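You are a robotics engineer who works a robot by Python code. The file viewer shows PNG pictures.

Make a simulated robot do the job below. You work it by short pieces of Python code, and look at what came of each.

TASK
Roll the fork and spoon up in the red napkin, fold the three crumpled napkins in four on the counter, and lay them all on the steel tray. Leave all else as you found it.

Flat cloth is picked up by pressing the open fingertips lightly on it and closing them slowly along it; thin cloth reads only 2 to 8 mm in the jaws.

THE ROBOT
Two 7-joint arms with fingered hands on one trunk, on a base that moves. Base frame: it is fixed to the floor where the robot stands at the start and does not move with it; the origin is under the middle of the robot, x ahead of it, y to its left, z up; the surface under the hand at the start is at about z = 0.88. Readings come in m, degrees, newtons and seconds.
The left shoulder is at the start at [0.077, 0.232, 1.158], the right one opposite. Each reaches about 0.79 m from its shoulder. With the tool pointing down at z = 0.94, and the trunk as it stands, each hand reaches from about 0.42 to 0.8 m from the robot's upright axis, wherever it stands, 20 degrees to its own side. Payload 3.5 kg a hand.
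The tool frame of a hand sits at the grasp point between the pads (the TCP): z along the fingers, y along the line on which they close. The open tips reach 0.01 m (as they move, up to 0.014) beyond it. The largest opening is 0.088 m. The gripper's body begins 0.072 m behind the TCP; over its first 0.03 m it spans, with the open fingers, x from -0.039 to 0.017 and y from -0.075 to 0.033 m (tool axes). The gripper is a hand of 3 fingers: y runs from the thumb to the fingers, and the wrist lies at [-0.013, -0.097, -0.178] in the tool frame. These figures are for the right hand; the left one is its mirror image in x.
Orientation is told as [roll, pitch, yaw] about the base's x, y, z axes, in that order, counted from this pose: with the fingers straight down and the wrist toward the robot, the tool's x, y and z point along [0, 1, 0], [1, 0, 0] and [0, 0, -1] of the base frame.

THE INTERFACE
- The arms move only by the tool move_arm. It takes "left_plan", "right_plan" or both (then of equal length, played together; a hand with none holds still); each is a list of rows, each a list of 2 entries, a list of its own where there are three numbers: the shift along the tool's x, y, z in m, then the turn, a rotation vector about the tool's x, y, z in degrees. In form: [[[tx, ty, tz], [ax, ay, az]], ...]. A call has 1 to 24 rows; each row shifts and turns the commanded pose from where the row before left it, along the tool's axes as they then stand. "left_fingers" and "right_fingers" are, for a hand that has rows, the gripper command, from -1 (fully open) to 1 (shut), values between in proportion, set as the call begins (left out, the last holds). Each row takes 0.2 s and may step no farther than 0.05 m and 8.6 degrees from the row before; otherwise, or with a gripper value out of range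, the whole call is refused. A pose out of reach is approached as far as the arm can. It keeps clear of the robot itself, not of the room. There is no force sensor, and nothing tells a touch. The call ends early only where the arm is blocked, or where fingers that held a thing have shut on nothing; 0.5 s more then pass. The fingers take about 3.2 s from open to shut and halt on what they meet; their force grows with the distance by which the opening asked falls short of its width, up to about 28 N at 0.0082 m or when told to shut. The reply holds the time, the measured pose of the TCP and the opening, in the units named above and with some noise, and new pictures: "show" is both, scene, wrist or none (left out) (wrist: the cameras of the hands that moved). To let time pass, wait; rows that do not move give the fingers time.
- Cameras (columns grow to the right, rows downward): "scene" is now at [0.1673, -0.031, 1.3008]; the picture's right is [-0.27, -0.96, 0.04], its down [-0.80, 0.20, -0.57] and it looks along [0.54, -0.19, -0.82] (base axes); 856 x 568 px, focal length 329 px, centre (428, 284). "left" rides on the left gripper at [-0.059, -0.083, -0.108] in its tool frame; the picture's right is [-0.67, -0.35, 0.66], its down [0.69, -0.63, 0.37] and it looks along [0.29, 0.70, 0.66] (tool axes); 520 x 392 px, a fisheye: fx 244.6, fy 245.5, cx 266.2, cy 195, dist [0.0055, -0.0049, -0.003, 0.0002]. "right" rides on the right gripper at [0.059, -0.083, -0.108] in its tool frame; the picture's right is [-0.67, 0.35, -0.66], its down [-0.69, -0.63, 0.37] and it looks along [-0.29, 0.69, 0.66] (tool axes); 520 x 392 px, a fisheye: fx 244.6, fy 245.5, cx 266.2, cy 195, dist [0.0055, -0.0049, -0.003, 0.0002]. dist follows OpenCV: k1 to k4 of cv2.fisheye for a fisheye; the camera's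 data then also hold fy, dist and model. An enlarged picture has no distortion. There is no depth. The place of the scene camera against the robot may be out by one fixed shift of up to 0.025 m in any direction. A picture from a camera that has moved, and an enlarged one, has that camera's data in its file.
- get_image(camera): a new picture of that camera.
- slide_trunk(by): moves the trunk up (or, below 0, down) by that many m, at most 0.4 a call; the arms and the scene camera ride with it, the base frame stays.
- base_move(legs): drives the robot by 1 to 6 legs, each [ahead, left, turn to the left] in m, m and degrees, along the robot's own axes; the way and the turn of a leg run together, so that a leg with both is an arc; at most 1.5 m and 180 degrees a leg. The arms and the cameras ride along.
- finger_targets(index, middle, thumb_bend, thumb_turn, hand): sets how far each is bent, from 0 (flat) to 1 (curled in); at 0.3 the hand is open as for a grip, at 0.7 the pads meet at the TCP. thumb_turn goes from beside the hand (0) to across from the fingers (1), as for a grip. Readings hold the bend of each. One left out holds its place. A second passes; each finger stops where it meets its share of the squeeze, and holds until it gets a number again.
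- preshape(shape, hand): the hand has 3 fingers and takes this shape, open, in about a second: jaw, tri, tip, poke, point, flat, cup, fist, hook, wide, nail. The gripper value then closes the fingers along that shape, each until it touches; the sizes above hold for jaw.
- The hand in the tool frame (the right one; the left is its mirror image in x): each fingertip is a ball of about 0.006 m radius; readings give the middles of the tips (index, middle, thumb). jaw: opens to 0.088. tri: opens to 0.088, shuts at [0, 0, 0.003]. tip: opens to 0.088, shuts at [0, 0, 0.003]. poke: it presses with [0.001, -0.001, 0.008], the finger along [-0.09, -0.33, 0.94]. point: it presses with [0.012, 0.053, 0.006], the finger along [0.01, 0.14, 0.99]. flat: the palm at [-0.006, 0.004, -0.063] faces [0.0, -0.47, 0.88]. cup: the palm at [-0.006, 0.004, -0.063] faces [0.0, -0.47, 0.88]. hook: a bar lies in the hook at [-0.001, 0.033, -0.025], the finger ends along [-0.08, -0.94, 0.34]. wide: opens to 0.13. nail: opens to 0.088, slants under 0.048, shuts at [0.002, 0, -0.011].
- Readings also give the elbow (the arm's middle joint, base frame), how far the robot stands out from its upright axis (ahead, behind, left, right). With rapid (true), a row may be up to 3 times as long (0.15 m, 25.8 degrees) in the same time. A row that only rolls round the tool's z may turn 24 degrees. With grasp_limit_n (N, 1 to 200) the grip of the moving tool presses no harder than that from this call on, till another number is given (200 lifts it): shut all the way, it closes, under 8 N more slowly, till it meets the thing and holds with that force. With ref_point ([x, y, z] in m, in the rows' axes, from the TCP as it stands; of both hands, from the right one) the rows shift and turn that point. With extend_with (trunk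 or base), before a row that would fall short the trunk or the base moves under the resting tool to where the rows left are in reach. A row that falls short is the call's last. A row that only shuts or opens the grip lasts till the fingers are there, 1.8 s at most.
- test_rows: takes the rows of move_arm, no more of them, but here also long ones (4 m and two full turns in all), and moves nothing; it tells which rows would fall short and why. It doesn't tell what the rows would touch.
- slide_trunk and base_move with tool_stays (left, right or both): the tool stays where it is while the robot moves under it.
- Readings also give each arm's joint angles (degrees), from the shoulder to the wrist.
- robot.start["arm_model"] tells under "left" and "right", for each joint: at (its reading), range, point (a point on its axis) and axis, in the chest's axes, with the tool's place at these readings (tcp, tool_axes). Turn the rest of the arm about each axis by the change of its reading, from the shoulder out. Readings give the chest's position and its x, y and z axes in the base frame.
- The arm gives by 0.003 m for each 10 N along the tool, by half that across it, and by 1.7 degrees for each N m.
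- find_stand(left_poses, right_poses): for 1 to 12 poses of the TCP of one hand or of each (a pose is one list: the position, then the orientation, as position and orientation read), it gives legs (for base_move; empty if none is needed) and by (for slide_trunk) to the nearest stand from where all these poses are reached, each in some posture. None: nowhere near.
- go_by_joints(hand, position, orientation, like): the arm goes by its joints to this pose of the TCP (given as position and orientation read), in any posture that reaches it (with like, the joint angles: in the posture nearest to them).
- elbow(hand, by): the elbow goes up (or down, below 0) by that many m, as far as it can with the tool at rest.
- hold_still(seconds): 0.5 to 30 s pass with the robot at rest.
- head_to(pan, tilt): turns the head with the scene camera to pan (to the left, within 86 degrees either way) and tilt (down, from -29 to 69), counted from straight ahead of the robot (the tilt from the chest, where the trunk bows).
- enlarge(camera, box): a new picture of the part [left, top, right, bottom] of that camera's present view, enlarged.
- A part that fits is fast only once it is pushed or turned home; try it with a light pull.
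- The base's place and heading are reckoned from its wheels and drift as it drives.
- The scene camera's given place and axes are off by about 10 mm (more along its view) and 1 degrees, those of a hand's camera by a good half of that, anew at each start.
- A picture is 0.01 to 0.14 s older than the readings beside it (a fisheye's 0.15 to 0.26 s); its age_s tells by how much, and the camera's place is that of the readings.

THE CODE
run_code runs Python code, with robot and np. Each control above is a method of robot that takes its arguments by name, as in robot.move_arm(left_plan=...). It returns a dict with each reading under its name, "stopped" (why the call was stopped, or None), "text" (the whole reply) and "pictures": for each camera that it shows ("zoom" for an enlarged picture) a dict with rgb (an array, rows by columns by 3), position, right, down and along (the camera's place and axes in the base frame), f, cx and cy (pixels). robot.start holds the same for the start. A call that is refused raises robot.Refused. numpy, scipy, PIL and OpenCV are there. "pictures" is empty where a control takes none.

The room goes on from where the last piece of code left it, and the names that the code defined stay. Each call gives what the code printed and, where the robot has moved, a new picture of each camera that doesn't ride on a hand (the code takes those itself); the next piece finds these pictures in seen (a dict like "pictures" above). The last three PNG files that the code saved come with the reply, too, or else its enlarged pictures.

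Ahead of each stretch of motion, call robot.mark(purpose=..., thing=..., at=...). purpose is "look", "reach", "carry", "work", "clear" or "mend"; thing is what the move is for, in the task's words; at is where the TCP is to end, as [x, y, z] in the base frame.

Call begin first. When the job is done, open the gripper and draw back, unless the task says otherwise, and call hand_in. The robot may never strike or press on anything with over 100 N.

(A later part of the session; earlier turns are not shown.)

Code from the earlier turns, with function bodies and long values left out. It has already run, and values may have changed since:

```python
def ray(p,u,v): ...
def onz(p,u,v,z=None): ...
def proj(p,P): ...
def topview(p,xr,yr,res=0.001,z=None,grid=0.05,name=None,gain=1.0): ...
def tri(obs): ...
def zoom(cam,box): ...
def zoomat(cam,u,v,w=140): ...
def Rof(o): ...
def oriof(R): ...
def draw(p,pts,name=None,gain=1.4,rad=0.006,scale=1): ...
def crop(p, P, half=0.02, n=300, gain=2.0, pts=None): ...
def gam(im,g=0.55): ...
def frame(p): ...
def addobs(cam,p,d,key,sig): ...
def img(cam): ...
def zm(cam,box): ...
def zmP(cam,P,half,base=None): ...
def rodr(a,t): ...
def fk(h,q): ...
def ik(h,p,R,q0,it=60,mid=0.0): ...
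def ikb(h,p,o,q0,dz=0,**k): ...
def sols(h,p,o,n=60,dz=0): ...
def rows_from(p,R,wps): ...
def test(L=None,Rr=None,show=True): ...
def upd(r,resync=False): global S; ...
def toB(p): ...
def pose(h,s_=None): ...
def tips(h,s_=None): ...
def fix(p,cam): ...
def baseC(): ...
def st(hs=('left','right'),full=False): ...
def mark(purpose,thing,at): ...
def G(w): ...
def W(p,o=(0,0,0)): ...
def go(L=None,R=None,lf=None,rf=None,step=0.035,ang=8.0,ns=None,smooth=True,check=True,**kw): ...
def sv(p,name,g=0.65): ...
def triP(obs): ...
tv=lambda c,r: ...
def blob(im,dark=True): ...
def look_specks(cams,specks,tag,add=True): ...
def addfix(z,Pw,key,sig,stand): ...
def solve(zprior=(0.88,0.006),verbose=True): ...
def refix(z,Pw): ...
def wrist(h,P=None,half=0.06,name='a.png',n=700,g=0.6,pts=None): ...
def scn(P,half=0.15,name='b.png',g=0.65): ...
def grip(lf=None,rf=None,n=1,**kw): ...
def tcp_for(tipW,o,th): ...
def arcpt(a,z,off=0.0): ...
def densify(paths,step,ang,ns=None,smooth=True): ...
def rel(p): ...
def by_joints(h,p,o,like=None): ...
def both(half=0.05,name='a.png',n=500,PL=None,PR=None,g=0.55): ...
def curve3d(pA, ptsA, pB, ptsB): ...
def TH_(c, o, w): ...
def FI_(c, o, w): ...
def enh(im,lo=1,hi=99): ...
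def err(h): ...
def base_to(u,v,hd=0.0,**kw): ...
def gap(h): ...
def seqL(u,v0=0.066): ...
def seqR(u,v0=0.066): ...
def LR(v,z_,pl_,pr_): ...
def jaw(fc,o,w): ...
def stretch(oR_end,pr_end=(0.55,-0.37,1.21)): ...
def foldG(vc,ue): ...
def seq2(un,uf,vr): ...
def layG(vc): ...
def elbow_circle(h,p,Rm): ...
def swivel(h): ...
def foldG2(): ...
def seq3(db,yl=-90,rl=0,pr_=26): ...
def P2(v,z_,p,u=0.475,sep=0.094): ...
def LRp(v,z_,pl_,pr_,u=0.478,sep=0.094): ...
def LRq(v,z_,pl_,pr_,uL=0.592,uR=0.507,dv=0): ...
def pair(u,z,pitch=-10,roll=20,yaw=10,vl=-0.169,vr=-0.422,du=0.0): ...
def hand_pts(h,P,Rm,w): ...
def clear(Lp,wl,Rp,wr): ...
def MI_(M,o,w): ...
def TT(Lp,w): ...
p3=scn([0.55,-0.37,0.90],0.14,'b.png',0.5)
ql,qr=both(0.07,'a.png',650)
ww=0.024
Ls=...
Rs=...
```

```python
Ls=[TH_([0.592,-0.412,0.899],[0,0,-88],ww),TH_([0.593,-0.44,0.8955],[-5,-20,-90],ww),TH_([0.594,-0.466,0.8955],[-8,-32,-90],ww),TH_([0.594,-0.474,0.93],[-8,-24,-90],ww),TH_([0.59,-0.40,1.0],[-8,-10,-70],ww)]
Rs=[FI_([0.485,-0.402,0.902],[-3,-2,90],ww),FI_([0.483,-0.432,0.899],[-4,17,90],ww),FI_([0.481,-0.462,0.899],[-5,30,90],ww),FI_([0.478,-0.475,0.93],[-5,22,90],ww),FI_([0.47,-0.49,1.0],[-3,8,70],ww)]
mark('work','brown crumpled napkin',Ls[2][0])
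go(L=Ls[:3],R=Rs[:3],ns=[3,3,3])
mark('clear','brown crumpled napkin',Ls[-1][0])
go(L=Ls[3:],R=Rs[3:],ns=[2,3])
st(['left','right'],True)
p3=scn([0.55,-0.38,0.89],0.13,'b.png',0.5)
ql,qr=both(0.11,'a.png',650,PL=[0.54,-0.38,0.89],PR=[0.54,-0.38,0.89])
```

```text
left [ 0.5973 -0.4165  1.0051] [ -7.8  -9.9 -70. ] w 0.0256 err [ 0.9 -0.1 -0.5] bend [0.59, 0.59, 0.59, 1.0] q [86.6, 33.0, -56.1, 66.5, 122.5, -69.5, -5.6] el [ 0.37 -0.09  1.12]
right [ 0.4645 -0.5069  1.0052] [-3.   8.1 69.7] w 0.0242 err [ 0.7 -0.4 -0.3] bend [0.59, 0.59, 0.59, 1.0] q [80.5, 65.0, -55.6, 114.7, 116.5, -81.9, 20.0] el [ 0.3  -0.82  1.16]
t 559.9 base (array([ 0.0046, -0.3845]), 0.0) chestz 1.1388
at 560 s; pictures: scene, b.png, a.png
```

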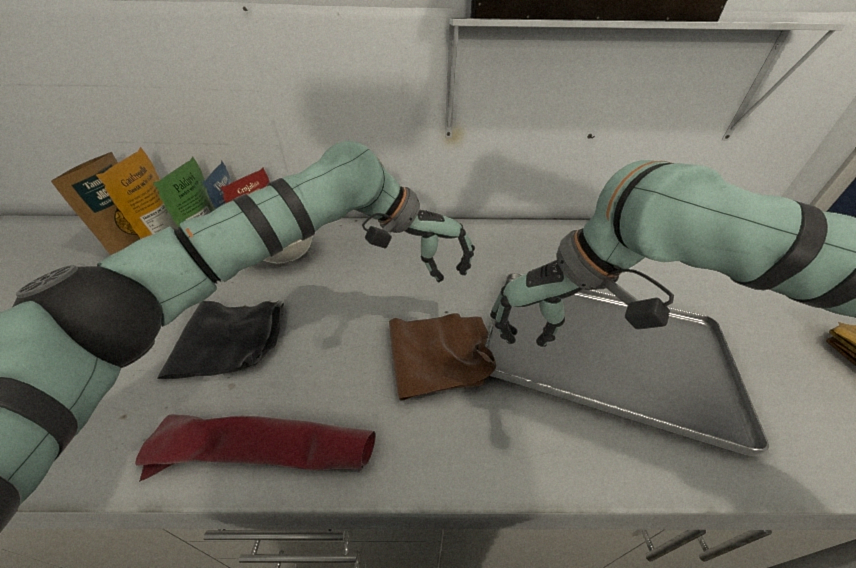

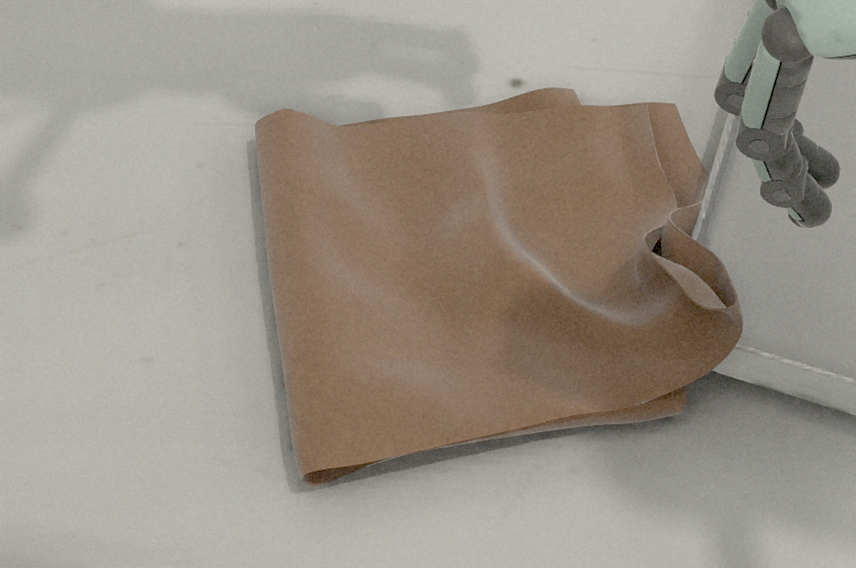

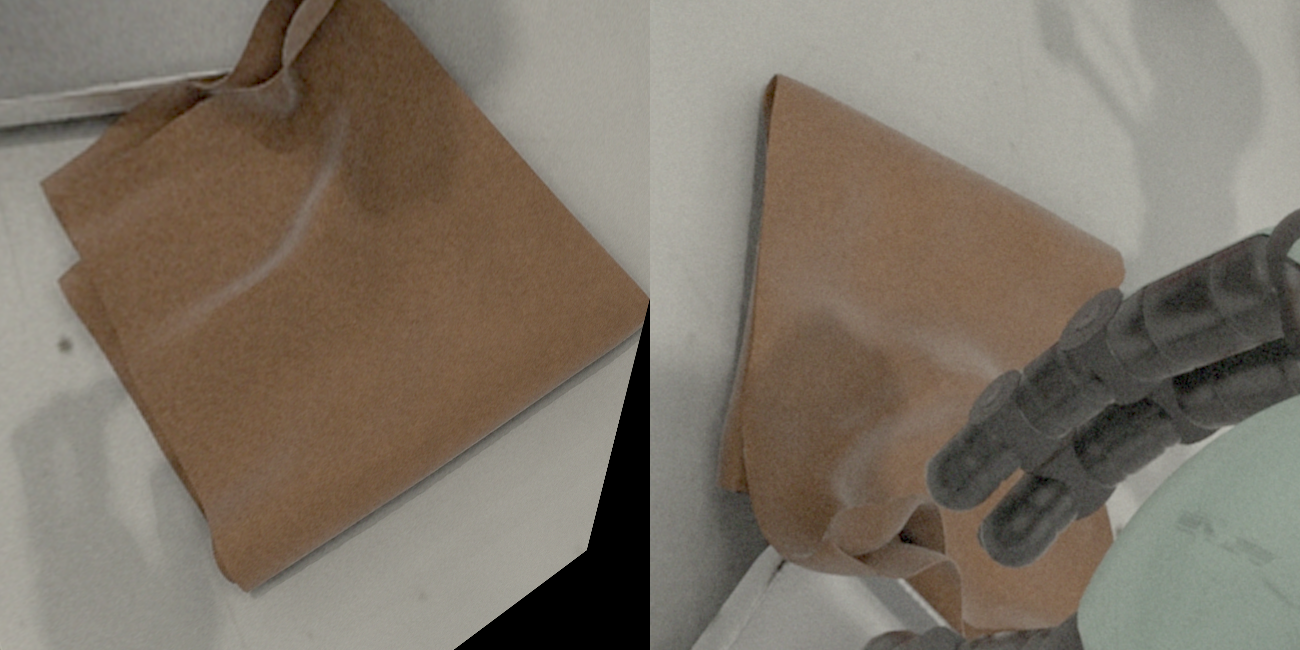

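```python
c5=np.array([0.005,0,0])
print('fold near',onz(p3,305,478,0.889)-c5,onz(qr,778-650,76,0.89),'fold far',onz(p3,257,125,0.889)-c5,onz(ql,245,591,0.888))
print('bottom far corner',tri([(p3,574,90),(ql,58,282)]))
print('top inner far corner',tri([(p3,675,103),(ql,40,183)]), 'top outer',onz(p3,648,103,0.886)-c5)
print('bottom near corner',onz(p3,686,412,0.885)-c5,onz(qr,722-650,487,0.886))
print('top near corner',tri([(p3,735,308),(qr,828-650,540)]))
pz=scn([0.52,-0.46,0.90],0.07,'b.png',0.5)
qz,im=wrist('right',[0.52,-0.46,0.90],0.06,'a.png',700,0.5)
qy,im=wrist('left',[0.55,-0.46,0.90],0.08,'c.png',700,0.5)
```

```text
fold near [ 0.4457 -0.3416  0.889 ] [ 0.4452 -0.3411  0.89  ] fold far [ 0.6007 -0.3106  0.889 ] [ 0.5991 -0.31    0.888 ]
bottom far corner (array([ 0.6256, -0.4374,  0.8896]), array([0.0018, 0.0018]))
top inner far corner (array([ 0.621 , -0.4786,  0.8871]), array([0.0021, 0.0021])) top outer [ 0.6191 -0.4693  0.886 ]
bottom near corner [ 0.4746 -0.4677  0.885 ] [ 0.4746 -0.4668  0.886 ]
top near corner (array([ 0.49  , -0.4808,  0.9246]), array([0.0023, 0.0023]))
at 560 s; pictures: b.png, a.png, c.png
```

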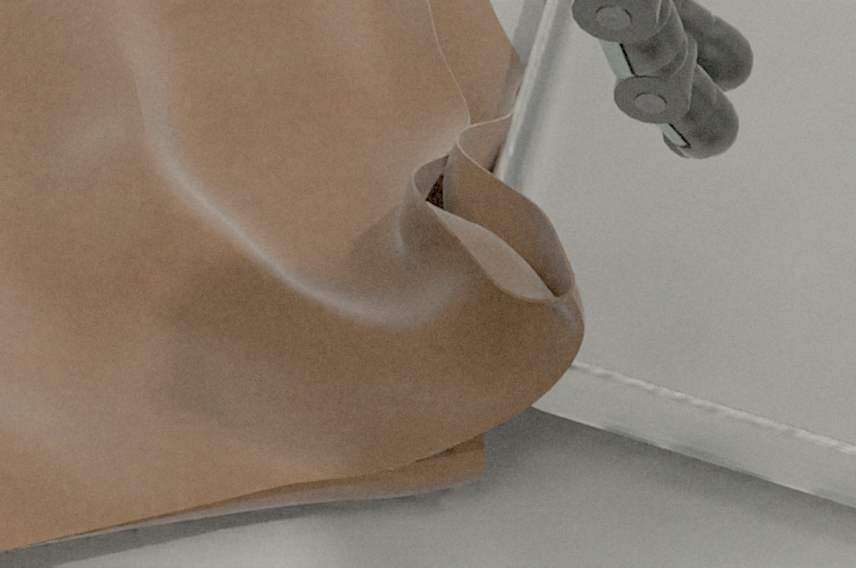

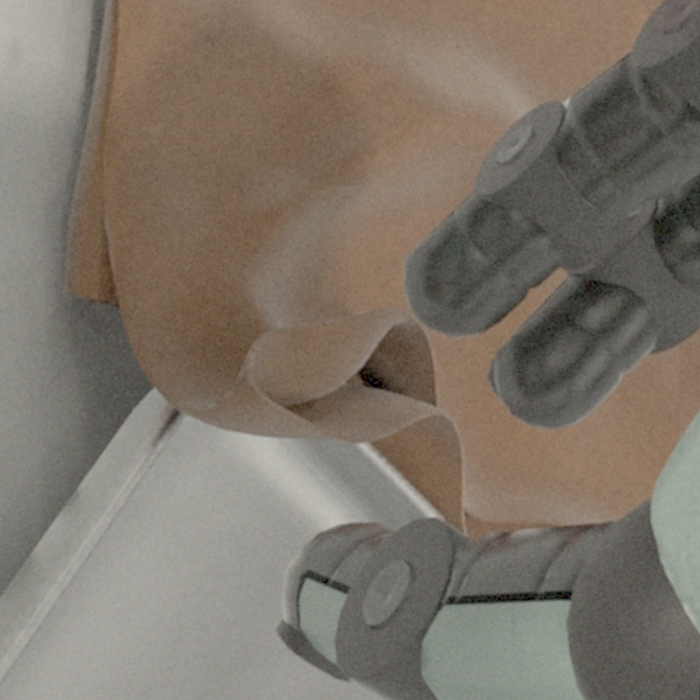

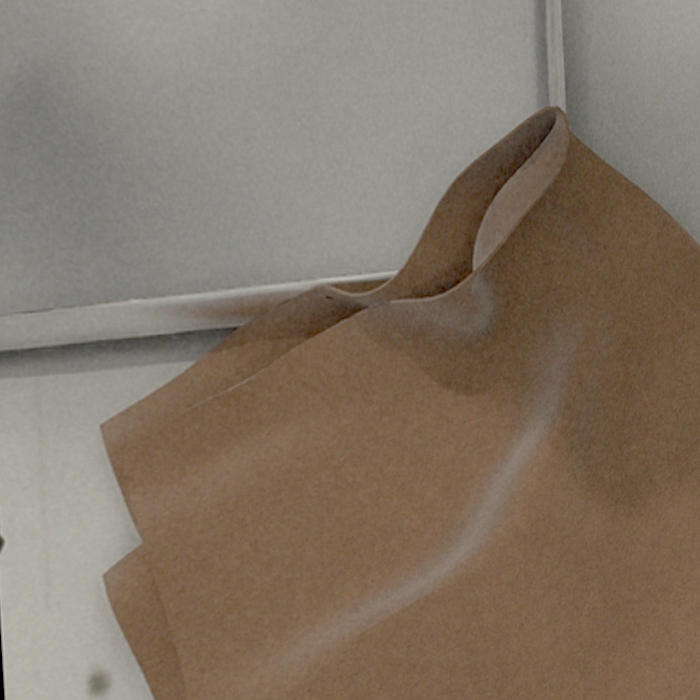

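```python
a_=np.array([0.197,-0.98,0]); b_=np.array([0.98,0.197,0])
cR=np.array([0.4455,-0.341,0.8925])+0.017*b_+0.037*a_
cL=np.array([0.60,-0.31,0.8925])-0.026*b_+0.03*a_
oL=[-4,-4,-80]; oR=[-4,0,92]
Ls=[TH_(cL+[0,-0.005,0.035],oL,ww),TH_(cL,oL,ww)]
Rs=[FI_(cR+[0,-0.02,0.045],oR,ww),FI_(cR,oR,ww)]
L2=[TH_(cL-0.04*a_,oL,ww)]; R2=[FI_(cR-0.04*a_,oR,ww)]
print([clear(a,ww,b,ww) for a,b in zip(Ls+L2,Rs+R2)])
test(Ls+L2,Rs+R2)
mark('mend','brown crumpled napkin',L2[0][0])
go(L=Ls,R=Rs,ns=[5,3])
print(tips('left'),tips('right'),err('left'),err('right'))
go(L=L2,R=R2,ns=[6])
st(['left','right'],True)
p3=scn([0.55,-0.38,0.89],0.13,'b.png',0.5)
ql,qr=both(0.10,'a.png',650,PL=[0.57,-0.39,0.89],PR=[0.51,-0.39,0.89])
```

```text
[(np.float64(0.085), 4, 14), (np.float64(0.0739), 18, 9), (np.float64(0.0739), 18, 9)]
ok
[[ 0.5814 -0.3824  0.8951]
 [ 0.5955 -0.3791  0.8937]
 [ 0.581  -0.3441  0.8934]] [[ 0.4654 -0.3743  0.8918]
 [ 0.4787 -0.3738  0.892 ]
 [ 0.4707 -0.4096  0.8916]] [ 0.0004 -0.0005  0.    ] [ 0.0004  0.0004 -0.0003]
left [ 0.5761 -0.324   0.8965] [ -4.  -4. -80.] w 0.0256 err [ 0.3 -1.   0.2] bend [0.59, 0.59, 0.59, 1.0] q [72.7, 39.5, -54.5, 71.9, 122.1, -74.5, -21.9] el [ 0.35 -0.04  1.06]
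right [ 0.462  -0.3517  0.8958] [-3.8  0.  92.1] w 0.0242 err [0.  1.2 0.3] bend [0.59, 0.59, 0.59, 1.0] q [72.1, 35.8, -59.6, 98.9, 101.8, -71.8, -2.7] el [ 0.35 -0.71  1.05]
t 564.4 base (array([ 0.0046, -0.3846]), 0.0) chestz 1.1389
at 564 s; pictures: scene, b.png, a.png
```

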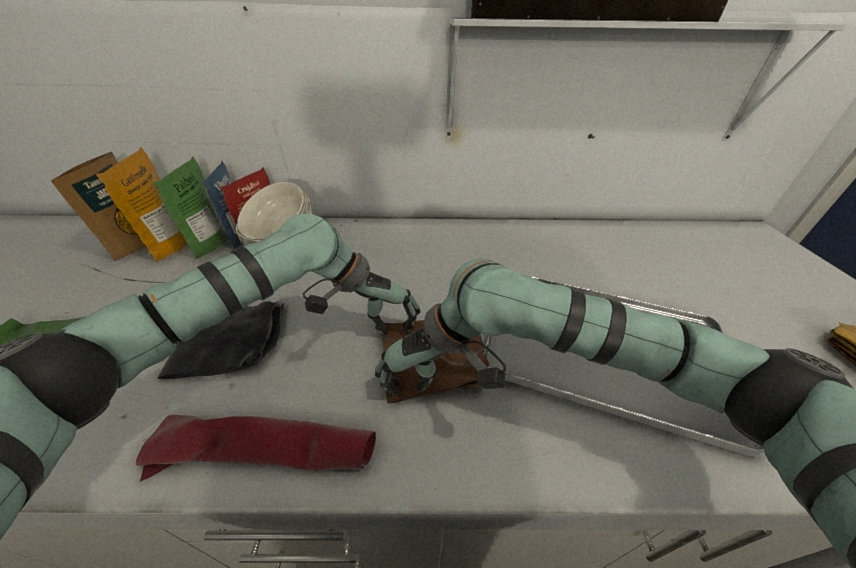

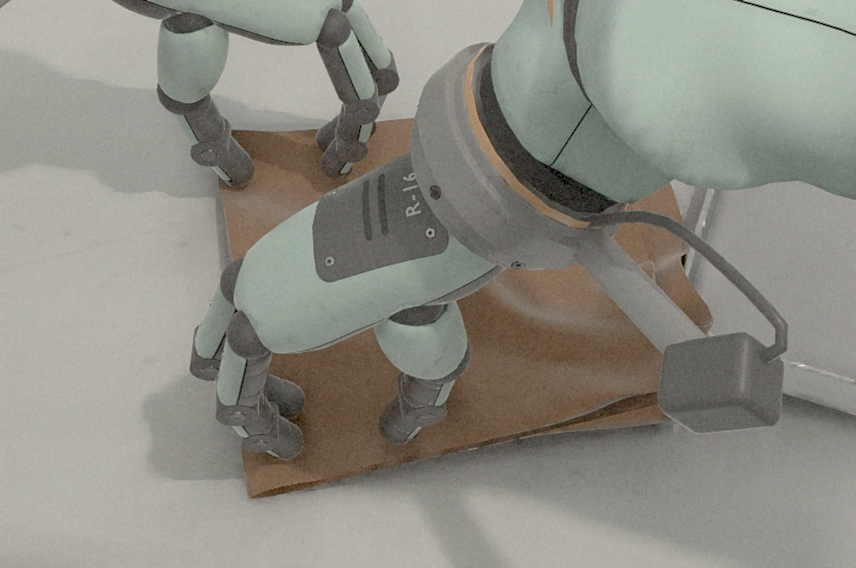

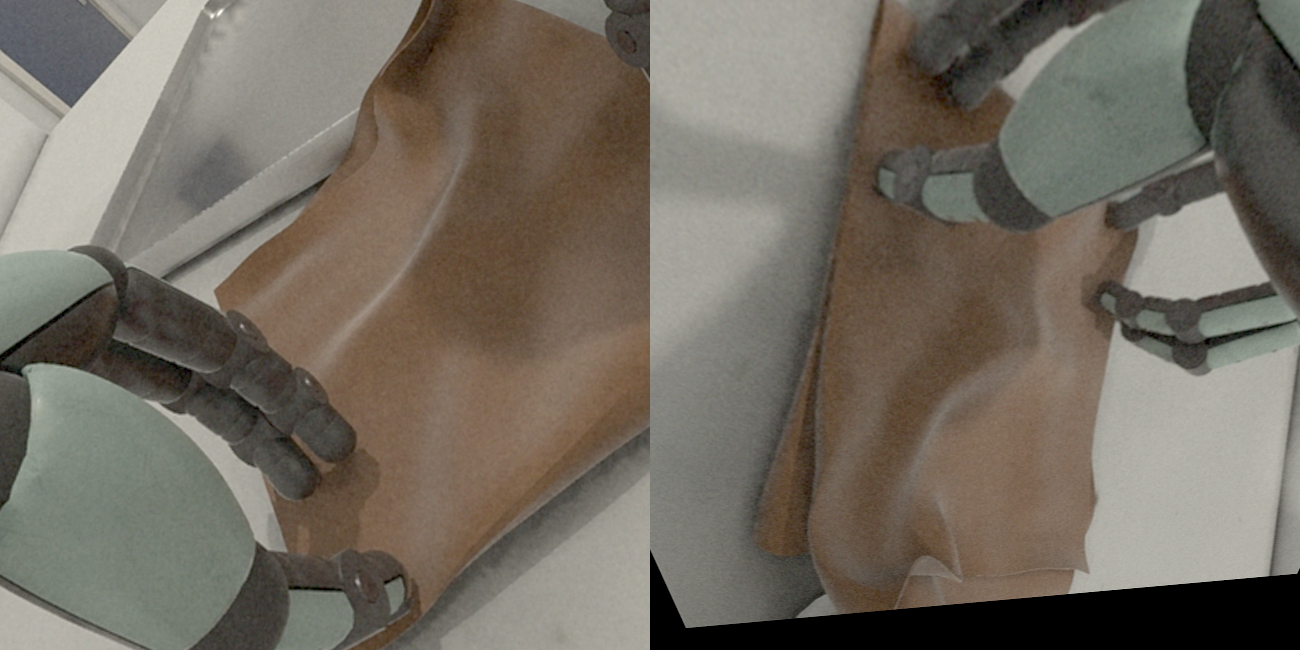

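```python
print('fold near',onz(p3,250,497,0.887)-c5,'fold far',onz(p3,226,131,0.888)-c5)
print('bottom near corner',onz(qr,760-650,545,0.886))
print('top inner far corner',onz(ql,215,290,0.886),'top outer far',onz(qr,1088-650,571,0.888),'bottom far',onz(qr,1097-650,500,0.888))
print('near top corner',onz(p3,708,320,0.92))
qz,im=wrist('right',[0.54,-0.45,0.89],0.10,'a.png',700,0.5)
qy,im=wrist('left',[0.56,-0.45,0.89],0.08,'c.png',700,0.5)
```

```text
fold near [ 0.44   -0.3236  0.887 ] fold far [ 0.5982 -0.2977  0.888 ]
bottom near corner [ 0.4721 -0.4641  0.886 ]
top inner far corner [ 0.6206 -0.463   0.886 ] top outer far [ 0.6271 -0.4469  0.888 ] bottom far [ 0.6199 -0.4186  0.888 ]
near top corner [ 0.4915 -0.4714  0.92  ]
at 564 s; pictures: a.png, c.png
```

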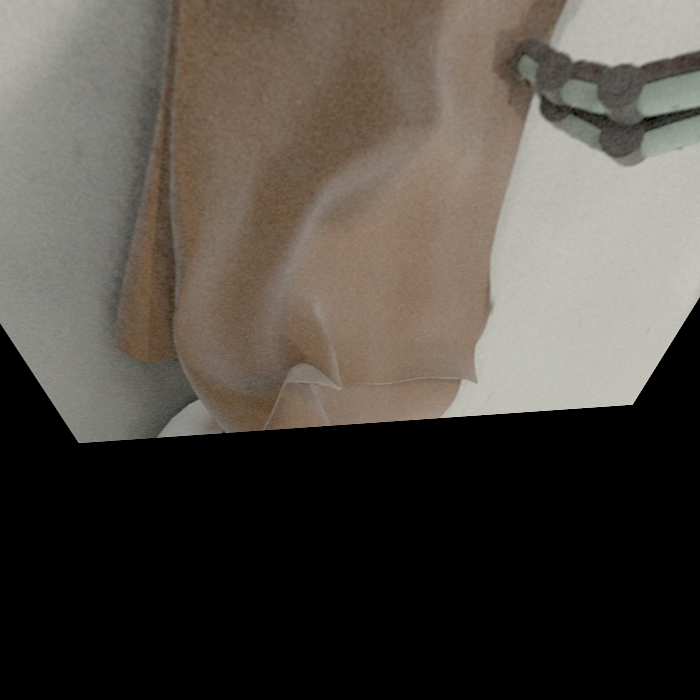

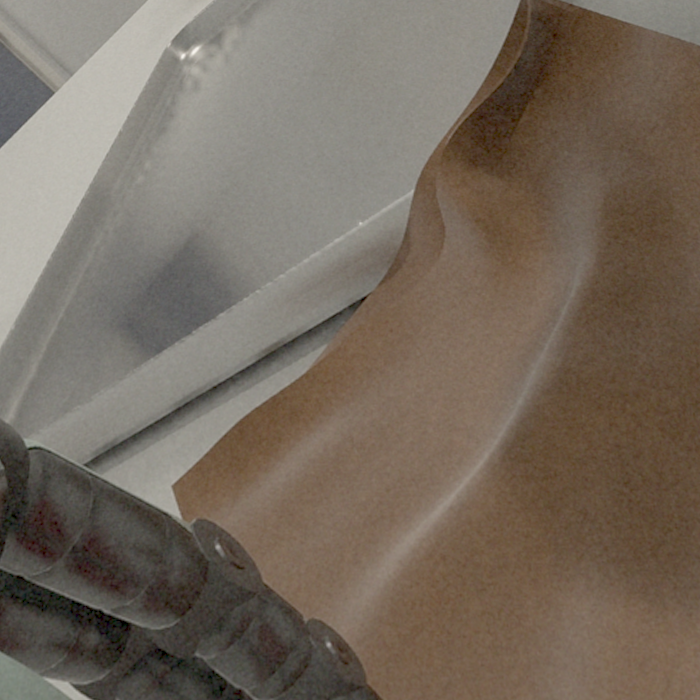

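```python
tl=tips('left'); tr=tips('right')
fL=(tl[0]+tl[1])/2; fL[2]=0.8895; fL[1]+=0.001
tR=tr[2].copy(); tR[2]=0.8903; tR[1]-=0.001
oL=[0,10,-80]; oR=[-4,-10,92]
Ls=[FI_(fL,oL,ww),FI_(fL-0.026*a_,oL,ww)]
Rs=[TH_(tR,oR,ww),TH_(tR-0.022*a_,oR,ww)]
print([clear(a,ww,b,ww) for a,b in zip(Ls,Rs)])
go(L=Ls[:1],R=Rs[:1],ns=[2])
print(tips('left'),tips('right'),err('left'),err('right'))
go(L=Ls[1:],R=Rs[1:],ns=[4])
st(['left','right'],True)
p3=scn([0.55,-0.36,0.89],0.13,'b.png',0.5)
ql,qr=both(0.11,'a.png',650,PL=[0.57,-0.38,0.89],PR=[0.52,-0.38,0.89])
```

```text
[(np.float64(0.0639), 18, 9), (np.float64(0.0669), 18, 9)]
[[ 0.5748 -0.3441  0.8896]
 [ 0.5889 -0.3406  0.8894]
 [ 0.5744 -0.3066  0.8976]] [[ 0.4574 -0.3353  0.8954]
 [ 0.4707 -0.3349  0.8957]
 [ 0.4625 -0.37    0.889 ]] [ 0.     -0.0015  0.0002] [ 0.0006  0.     -0.0002]
left [ 0.5727 -0.2987  0.8964] [  0.   10.  -79.8] w 0.0256 err [ 0.4 -0.3  0.8] bend [0.59, 0.59, 0.59, 1.0] q [78.5, 41.2, -61.7, 75.0, 116.5, -80.8, -11.8] el [ 0.36 -0.04  1.09]
right [ 0.4573 -0.3306  0.8957] [ -3.9 -10.   91.8] w 0.0244 err [ 0.1  0.9 -0.2] bend [0.59, 0.59, 0.59, 1.0] q [66.1, 34.5, -55.6, 99.7, 99.1, -63.8, -8.7] el [ 0.34 -0.72  1.02]
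t 566.6 base (array([ 0.0046, -0.3846]), 0.0) chestz 1.1389
at 567 s; pictures: scene, b.png, a.png
```

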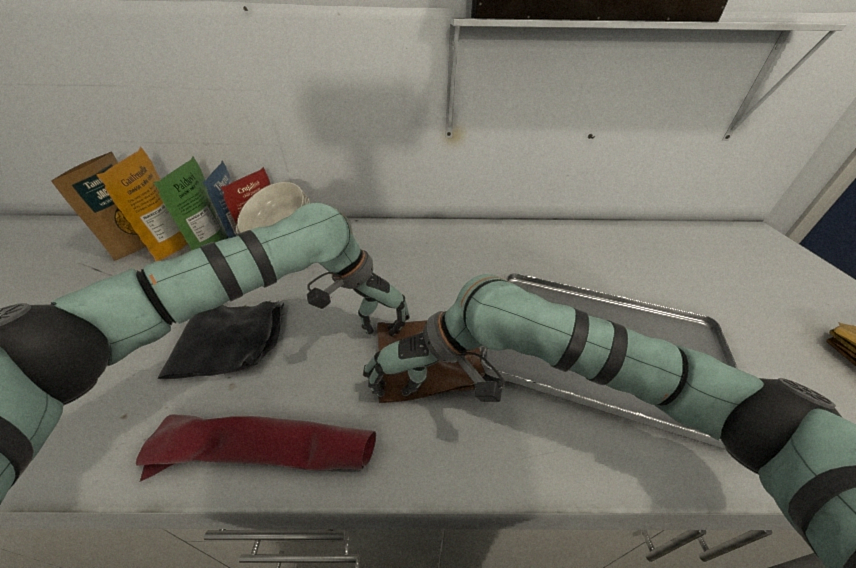

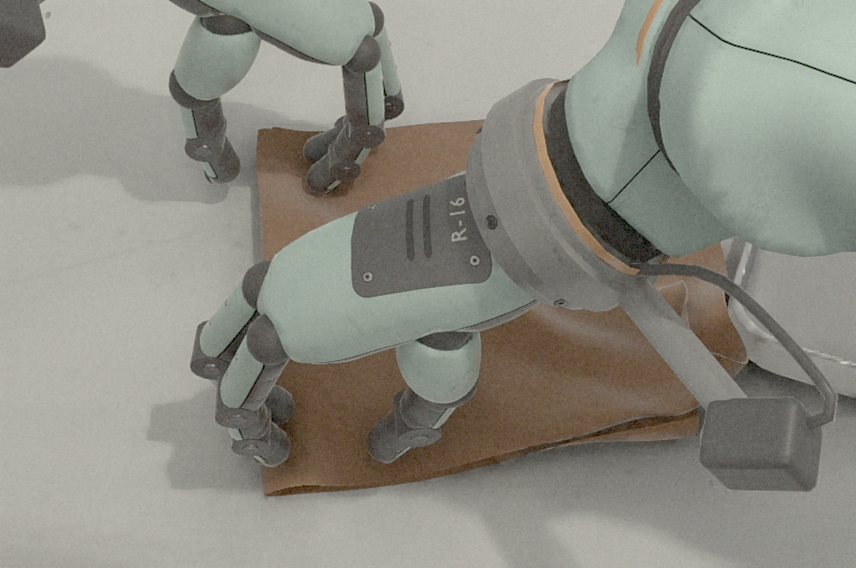

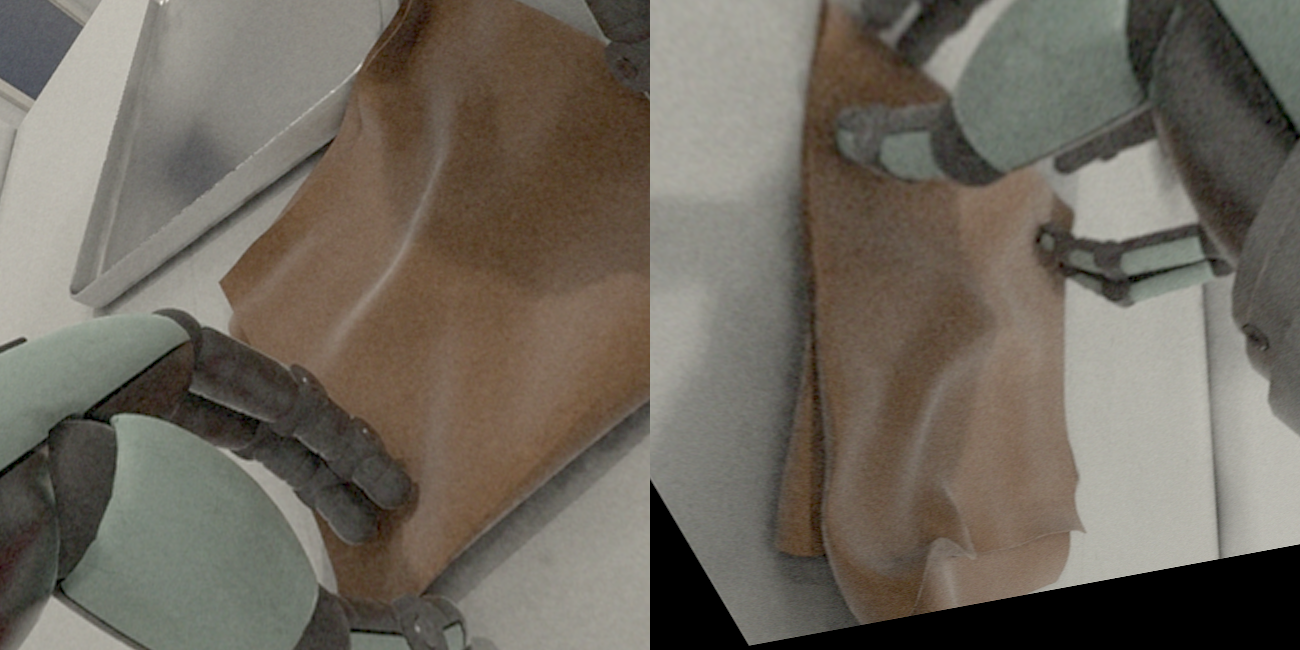

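```python
print('fold near',onz(p3,265,495,0.887)-c5,'fold far',onz(p3,258,130,0.888)-c5)
print('bottom near corner',onz(qr,778-650,548,0.886))
print('top inner far corner',onz(ql,219,283,0.886),onz(qr,1057-650,582,0.886),'top outer far',onz(qr,1087-650,531,0.888),onz(ql,230,327,0.89),'bottom far',onz(qr,1079-650,475,0.888))
print('near top corner',onz(p3,748,362,0.91),onz(p3,748,362,0.90))
print(tips('left'),tips('right'))
```

```text
fold near [ 0.4404 -0.3108  0.887 ] fold far [ 0.5984 -0.2885  0.888 ]
bottom near corner [ 0.4636 -0.4513  0.886 ]
top inner far corner [ 0.6162 -0.4539  0.886 ] [ 0.6037 -0.4614  0.886 ] top outer far [ 0.6298 -0.4405  0.888 ] [ 0.6119 -0.4178  0.89  ] bottom far [ 0.6184 -0.4169  0.888 ]
near top corner [ 0.482  -0.4666  0.91  ] [ 0.4891 -0.4687  0.9   ]
[[ 0.5701 -0.3174  0.8903]
 [ 0.5842 -0.3139  0.89  ]
 [ 0.5696 -0.2799  0.8981]] [[ 0.4525 -0.3129  0.8954]
 [ 0.4658 -0.3125  0.8956]
 [ 0.4576 -0.3476  0.889 ]]
at 567 s; pictures: none, as the robot has not moved
```

```python
pl=pose('left')[0]; pr=pose('right')[0]
Ls=[W(pl+[0,0.004,0.03],[0,8,-78]),W([0.52,-0.285,0.965],[-10,0,-55]),W([0.475,-0.30,0.965],[-14,0,-35])]
Rs=[W(pr+[0,-0.006,0.03],[-3,-8,88]),W([0.455,-0.41,0.965],[6,-3,58]),W([0.455,-0.465,0.965],[14,0,30])]
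print([clear(a,ww,b,ww) for a,b in zip(Ls,Rs)])
test(Ls,Rs)
mark('mend','brown crumpled napkin',Rs[-1][0])
go(L=Ls,R=Rs,lf=G(0.008),rf=G(0.008),ns=[2,4,4])
st(['left','right'],True)
p3=scn([0.53,-0.38,0.89],0.13,'b.png',0.5)
ql,qr=both(0.11,'a.png',650,PL=[0.53,-0.39,0.89],PR=[0.53,-0.39,0.89])
```

```text
[(np.float64(0.0715), 18, 9), (np.float64(0.0764), 2, 7), (np.float64(0.117), 1, 1)]
ok
left [ 0.4746 -0.3015  0.9656] [-13.8  -0.2 -35. ] w 0.0076 err [-0.4 -1.5  0.6] bend [0.66, 0.66, 0.67, 1.0] q [77.4, 65.1, -63.6, 119.0, 91.0, -61.6, 61.3] el [0.3  0.06 1.14]
right [ 0.4547 -0.4649  0.9645] [14.3  0.  29.7] w 0.008 err [-0.3  0.1 -0.5] bend [0.66, 0.66, 0.66, 1.0] q [69.5, 62.6, -54.4, 125.0, 86.4, -72.4, 74.4] el [ 0.29 -0.83  1.11]
t 569.0 base (array([ 0.0046, -0.3846]), 0.0) chestz 1.1386
at 569 s; pictures: scene, b.png, a.png
```

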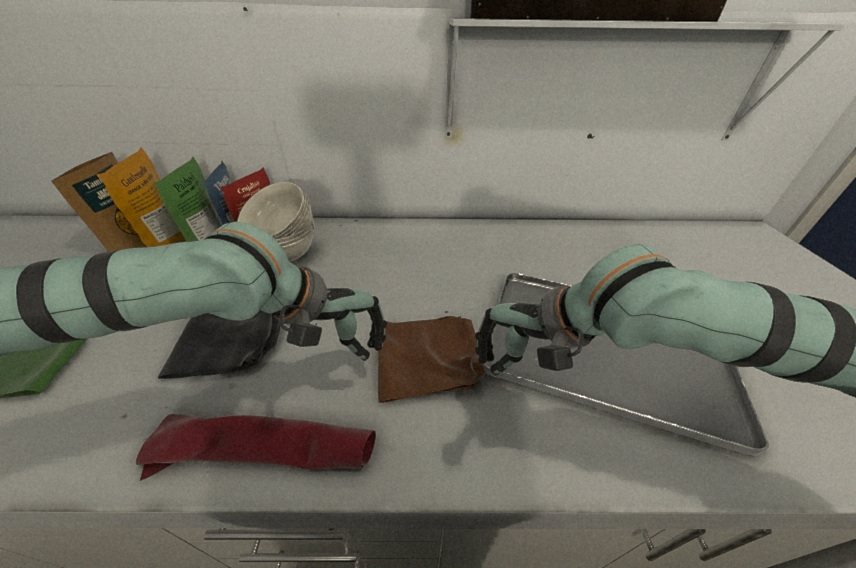

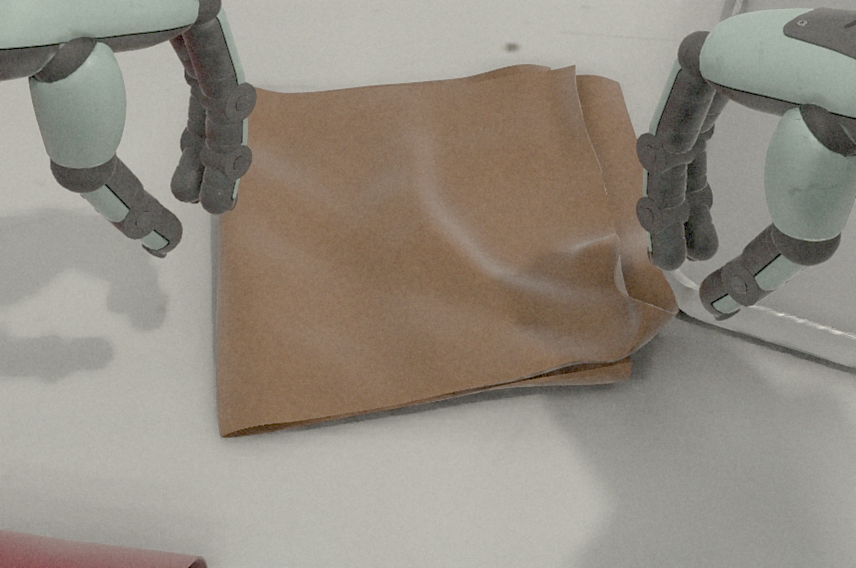

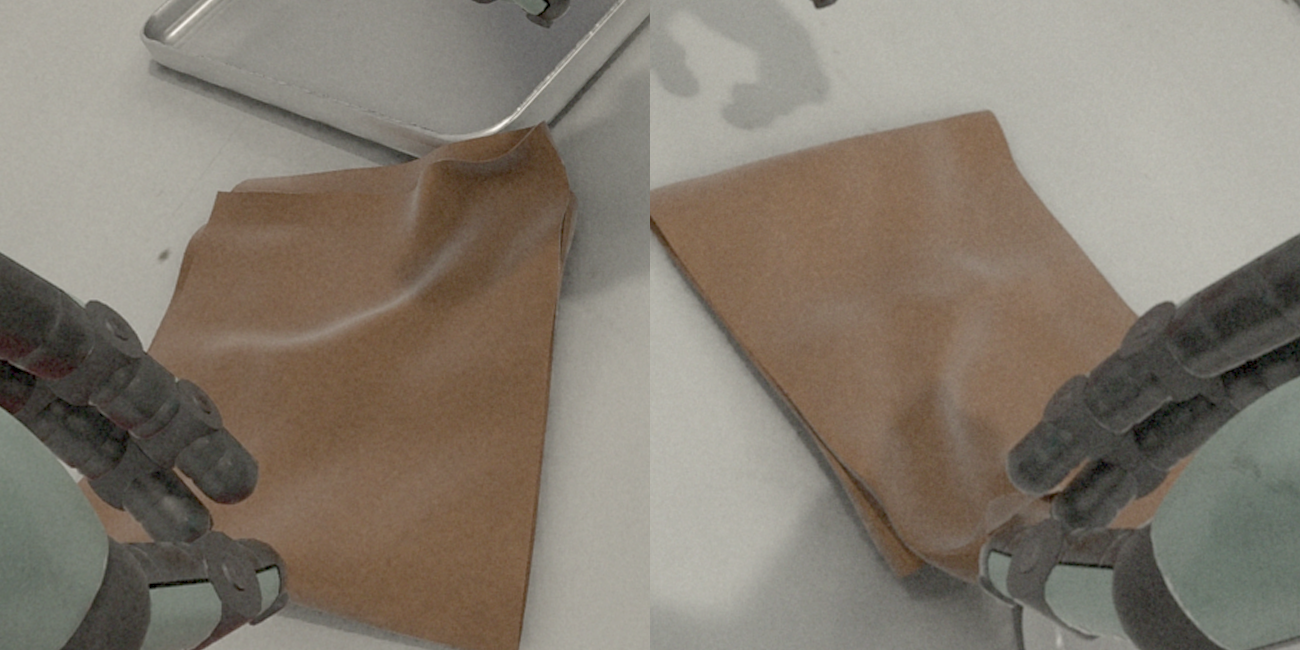

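```python
print('brown fold near',onz(p3,222,435,0.886)-c5,'bottom near',onz(p3,630,379,0.885)-c5,'far corners',[onz(p3,x,y,0.886)-c5 for x,y in ((545,68),(575,66),(618,80))],'top near',tri([(p3,678,310),(ql,544,122)]))
pT=scn([0.57,-0.70,0.89],0.27,'b.png',0.7)
qT,im=wrist('left',[0.60,-0.66,0.89],0.22,'a.png',800,0.7)
pR=scn([0.38,-0.17,0.89],0.18,'c.png',0.5)
```

```text
brown fold near [ 0.4414 -0.3112  0.886 ] bottom near [ 0.4658 -0.4516  0.885 ] far corners [array([ 0.6171, -0.4294,  0.886 ]), array([ 0.6186, -0.4425,  0.886 ]), array([ 0.6105, -0.4604,  0.886 ])] top near (array([ 0.4758, -0.4652,  0.9139]), array([0.003, 0.003]))
at 569 s; pictures: b.png, a.png, c.png
```

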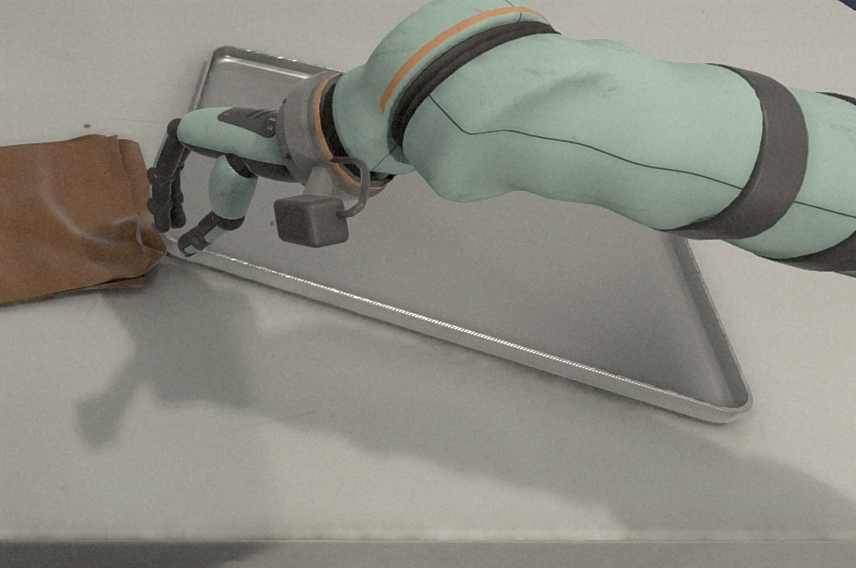

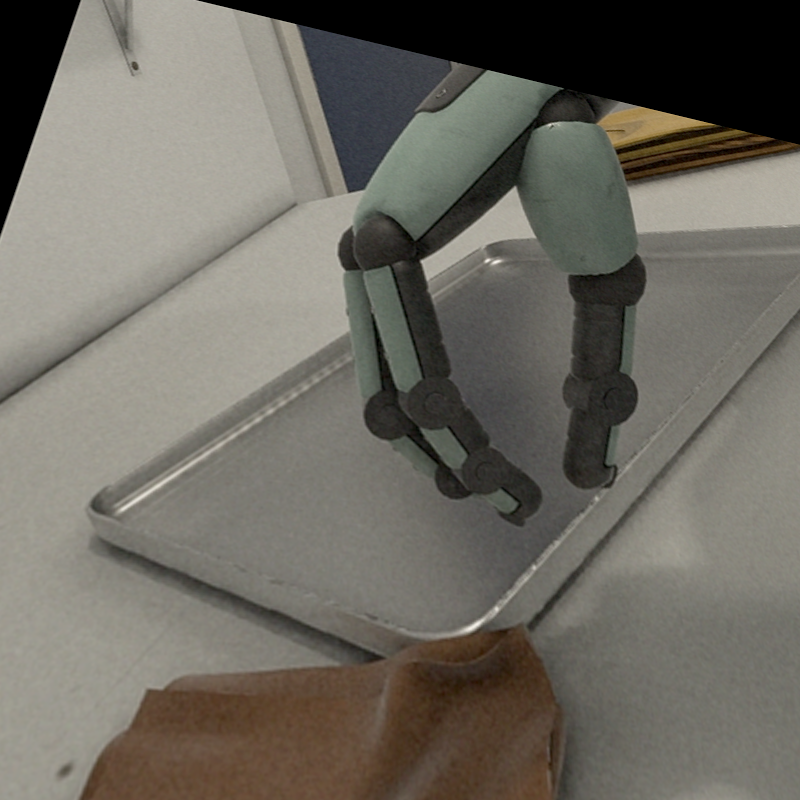

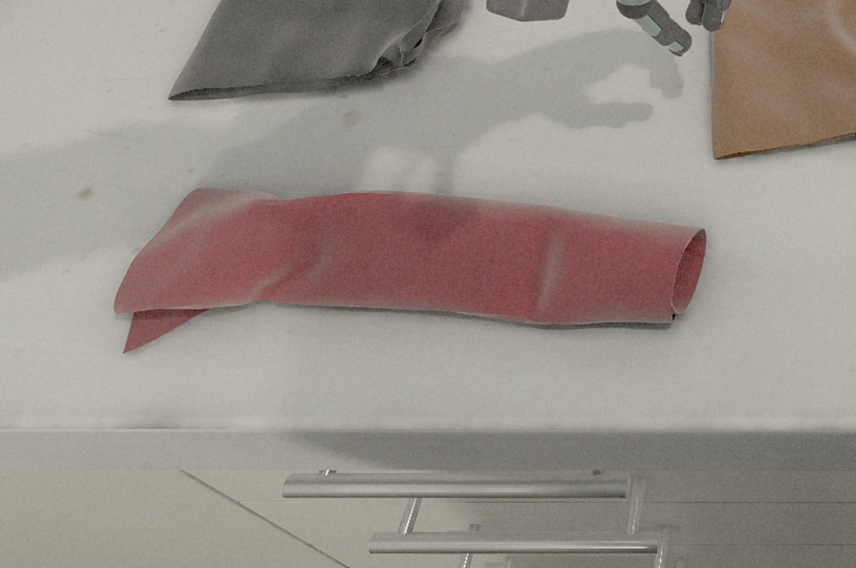

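```python
zr=0.899
near=[onz(pT,x,y,zr)-c5 for x,y in ((250,266),(400,312),(560,360),(700,402))]
left=[onz(pT,x,y,zr)-c5 for x,y in ((213,58),(198,100))]
far=[onz(pT,x,y,zr)-c5 for x,y in ((240,49),(320,66))]
right=[onz(pT,x,y,zr)-c5 for x,y in ((690,245),(748,390))]
for n_,l in (('near',near),('left',left),('far',far),('right',right)): print(n_,np.round(l,4).tolist())
d=near[-1]-near[0]; ang=np.degrees(np.arctan2(d[1],d[0])); print(ang)
ea=d/np.linalg.norm(d); eb=np.array([-ea[1],ea[0],0])
print(ea,eb)
for n_,l in (('near',near),('left',left),('far',far),('right',right)): print(n_,[(round(p@ea,4),round(p@eb,4)) for p in l])
print('left (wrist)',[(round(p@ea,4),round(p@eb,4)) for p in (np.array([0.5619,-0.4793,0]),np.array([0.6333,-0.5046,0]))])
print('roll',[np.round(onz(pR,x,y,z)-c5,3).tolist() for x,y,z in ((200,188,0.895),(115,305,0.893),(124,352,0.882),(380,193,0.90),(380,308,0.89),(700,228,0.90),(675,320,0.887),(555,212,0.90),(540,322,0.89),(270,200,0.895),(262,301,0.89))])
```

```text
near [[0.474, -0.5284, 0.899], [0.4389, -0.6241, 0.899], [0.4062, -0.7157, 0.899], [0.3804, -0.7881, 0.899]]
left [[0.7157, -0.5438, 0.899], [0.6529, -0.5188, 0.899]]
far [[0.731, -0.574, 0.899], [0.7055, -0.6479, 0.899]]
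right [[0.4982, -0.8659, 0.899], [0.3884, -0.8242, 0.899]]
-109.82445470648709
[-0.3391 -0.9407  0.    ] [ 0.9407 -0.3391  0.    ]
near [(np.float64(0.3363), np.float64(0.6251)), (np.float64(0.4383), np.float64(0.6246)), (np.float64(0.5355), np.float64(0.6249)), (np.float64(0.6124), np.float64(0.6251))]
left [(np.float64(0.2688), np.float64(0.8577)), (np.float64(0.2666), np.float64(0.7902))]
far [(np.float64(0.292), np.float64(0.8824)), (np.float64(0.3703), np.float64(0.8834))]
right [(np.float64(0.6457), np.float64(0.7623)), (np.float64(0.6436), np.float64(0.6449))]
left (wrist) [(np.float64(0.2603), np.float64(0.6911)), (np.float64(0.2599), np.float64(0.7669))]
roll [[0.413, -0.029, 0.895], [0.352, -0.023, 0.893], [0.335, -0.033, 0.882], [0.409, -0.133, 0.9], [0.354, -0.154, 0.89], [0.393, -0.311, 0.9], [0.352, -0.302, 0.887], [0.4, -0.231, 0.9], [0.349, -0.236, 0.89], [0.407, -0.071, 0.895], [0.357, -0.093, 0.89]]
at 569 s; pictures: none, as the robot has not moved
```

```python
ea=np.array([-0.3391,-0.9407,0]); eb=np.array([0.9407,-0.3391,0])
def TP(a,b,z): return a*ea+b*eb+np.array([0,0,z])
def edge_pinch(pl,pr,inl=0.034,inr=0.036,roll=15,toe=12,w=0.032,z=0.8878,pitch=-1.5):
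    # pl, pr: points on the near edge where the pinches go
    pl=np.array([pl[0],pl[1],z]); pr=np.array([pr[0],pr[1],z])
    e=(pr-pl)/np.linalg.norm(pr-pl); n=np.array([-e[1],e[0],0]); y=np.degrees(np.arctan2(n[1],n[0]))
    oL=[-roll,pitch,y-toe]; oR=[roll,pitch,y+toe]
    return pl+inl*n,oL,pr+inr*n,oR,y
e_=np.array([0.171,-0.985])
FL,oL,FR,oR,y0=edge_pinch(np.array([0.4414,-0.3112])+0.022*e_,np.array([0.4658,-0.4516])-0.022*e_)
print(FL,oL,FR,oR,np.linalg.norm(FL-FR))
for roll,toe in ((15,12),(18,10),(12,18),(20,5)):
    a,oa,b,ob,_=edge_pinch(np.array([0.4414,-0.3112])+0.022*e_,np.array([0.4658,-0.4516])-0.022*e_,roll=roll,toe=toe)
    print(roll,toe,clear(FI_(a,oa,0.032),0.032,FI_(b,ob,0.032),0.032),clear(FI_(a,oa,0.002),0.002,FI_(b,ob,0.002),0.002))
wq=0.032
Ls=[FI_(FL+[0,0,0.025],oL,wq),FI_(FL,oL,wq)];Rs=[FI_(FR+[0,0,0.03],oR,wq),FI_(FR,oR,wq)]
test(Ls,Rs)
```

```text
[ 0.4787 -0.327   0.8878] [-15, -1.5, np.float64(-2.136485003688767)] [ 0.4975 -0.4238  0.8878] [15, -1.5, np.float64(21.86351499631123)] 0.09853650580368678
15 12 (np.float64(0.0412), 18, 18) (np.float64(0.0349), 18, 18)
18 10 (np.float64(0.0464), 18, 18) (np.float64(0.0412), 18, 18)
12 18 (np.float64(0.0534), 18, 18) (np.float64(0.0442), 18, 18)
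20 5 (np.float64(0.0349), 18, 18) (np.float64(0.0323), 18, 18)
ok
at 569 s; pictures: scene
```

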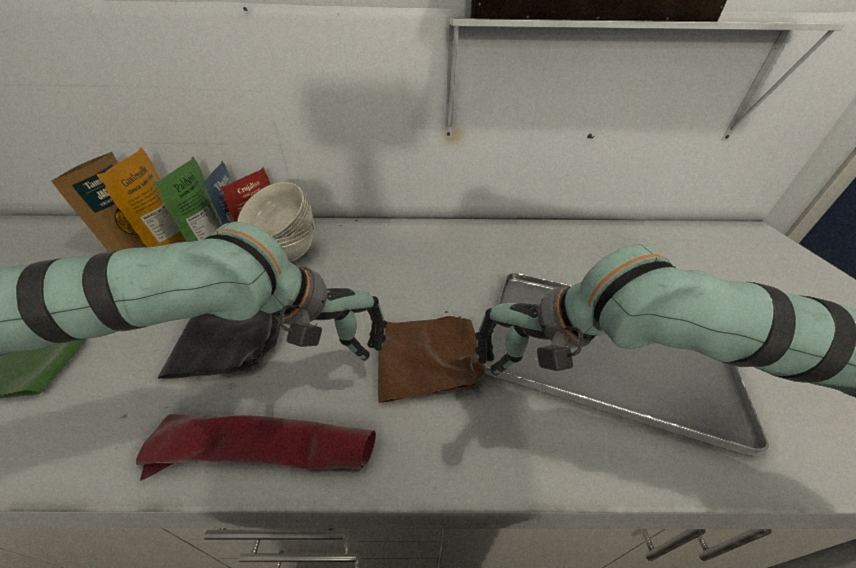

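```python
FL,oL,FR,oR,y0=edge_pinch(np.array([0.4414,-0.3112])+0.023*e_,np.array([0.4658,-0.4516])-0.022*e_,roll=12,toe=12,z=0.8898,pitch=-5)
Ls=[FI_(FL+[0,0,0.025],oL,wq),FI_(FL,oL,wq)];Rs=[FI_(FR+[0,0,0.03],oR,wq),FI_(FR,oR,wq)]
print(clear(Ls[-1],wq,Rs[-1],wq),clear(FI_(FL,oL,0.002),0.002,FI_(FR,oR,0.002),0.002))
mark('reach','brown folded napkin',Rs[-1][0])
go(L=Ls,R=Rs,lf=G(wq),rf=G(wq),ns=[5,3])
st(['left','right'],True); print(tips('left'),tips('right'))
ql,qr=both(0.05,'a.png',650)
p3=scn([0.49,-0.38,0.89],0.11,'b.png',0.5)
```

```text
(np.float64(0.0298), 18, 18) (np.float64(0.0236), 18, 18)
left [ 0.4562 -0.3278  0.8923] [-11.9  -5.3  -2. ] w 0.0308 err [-0.3 -1.2  1.5] bend [0.55, 0.55, 0.57, 1.0] q [71.9, 50.8, -73.1, 128.7, 57.9, -94.3, 127.3] el [0.33 0.01 1.08]
right [ 0.4767 -0.4322  0.8921] [12.3 -4.9 21.9] w 0.0316 err [-0.3  0.4  1.3] bend [0.55, 0.55, 0.56, 1.0] q [62.4, 51.1, -59.9, 120.9, 60.7, -74.1, 87.4] el [ 0.31 -0.8   1.04]
t 571.1 base (array([ 0.0046, -0.3846]), 0.0) chestz 1.1388
[[ 0.4778 -0.3344  0.8928]
 [ 0.4789 -0.3204  0.889 ]
 [ 0.435  -0.3267  0.888 ]] [[ 0.4955 -0.4193  0.8915]
 [ 0.5003 -0.4317  0.8895]
 [ 0.4562 -0.4398  0.8884]]
at 571 s; pictures: scene, a.png, b.png
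```

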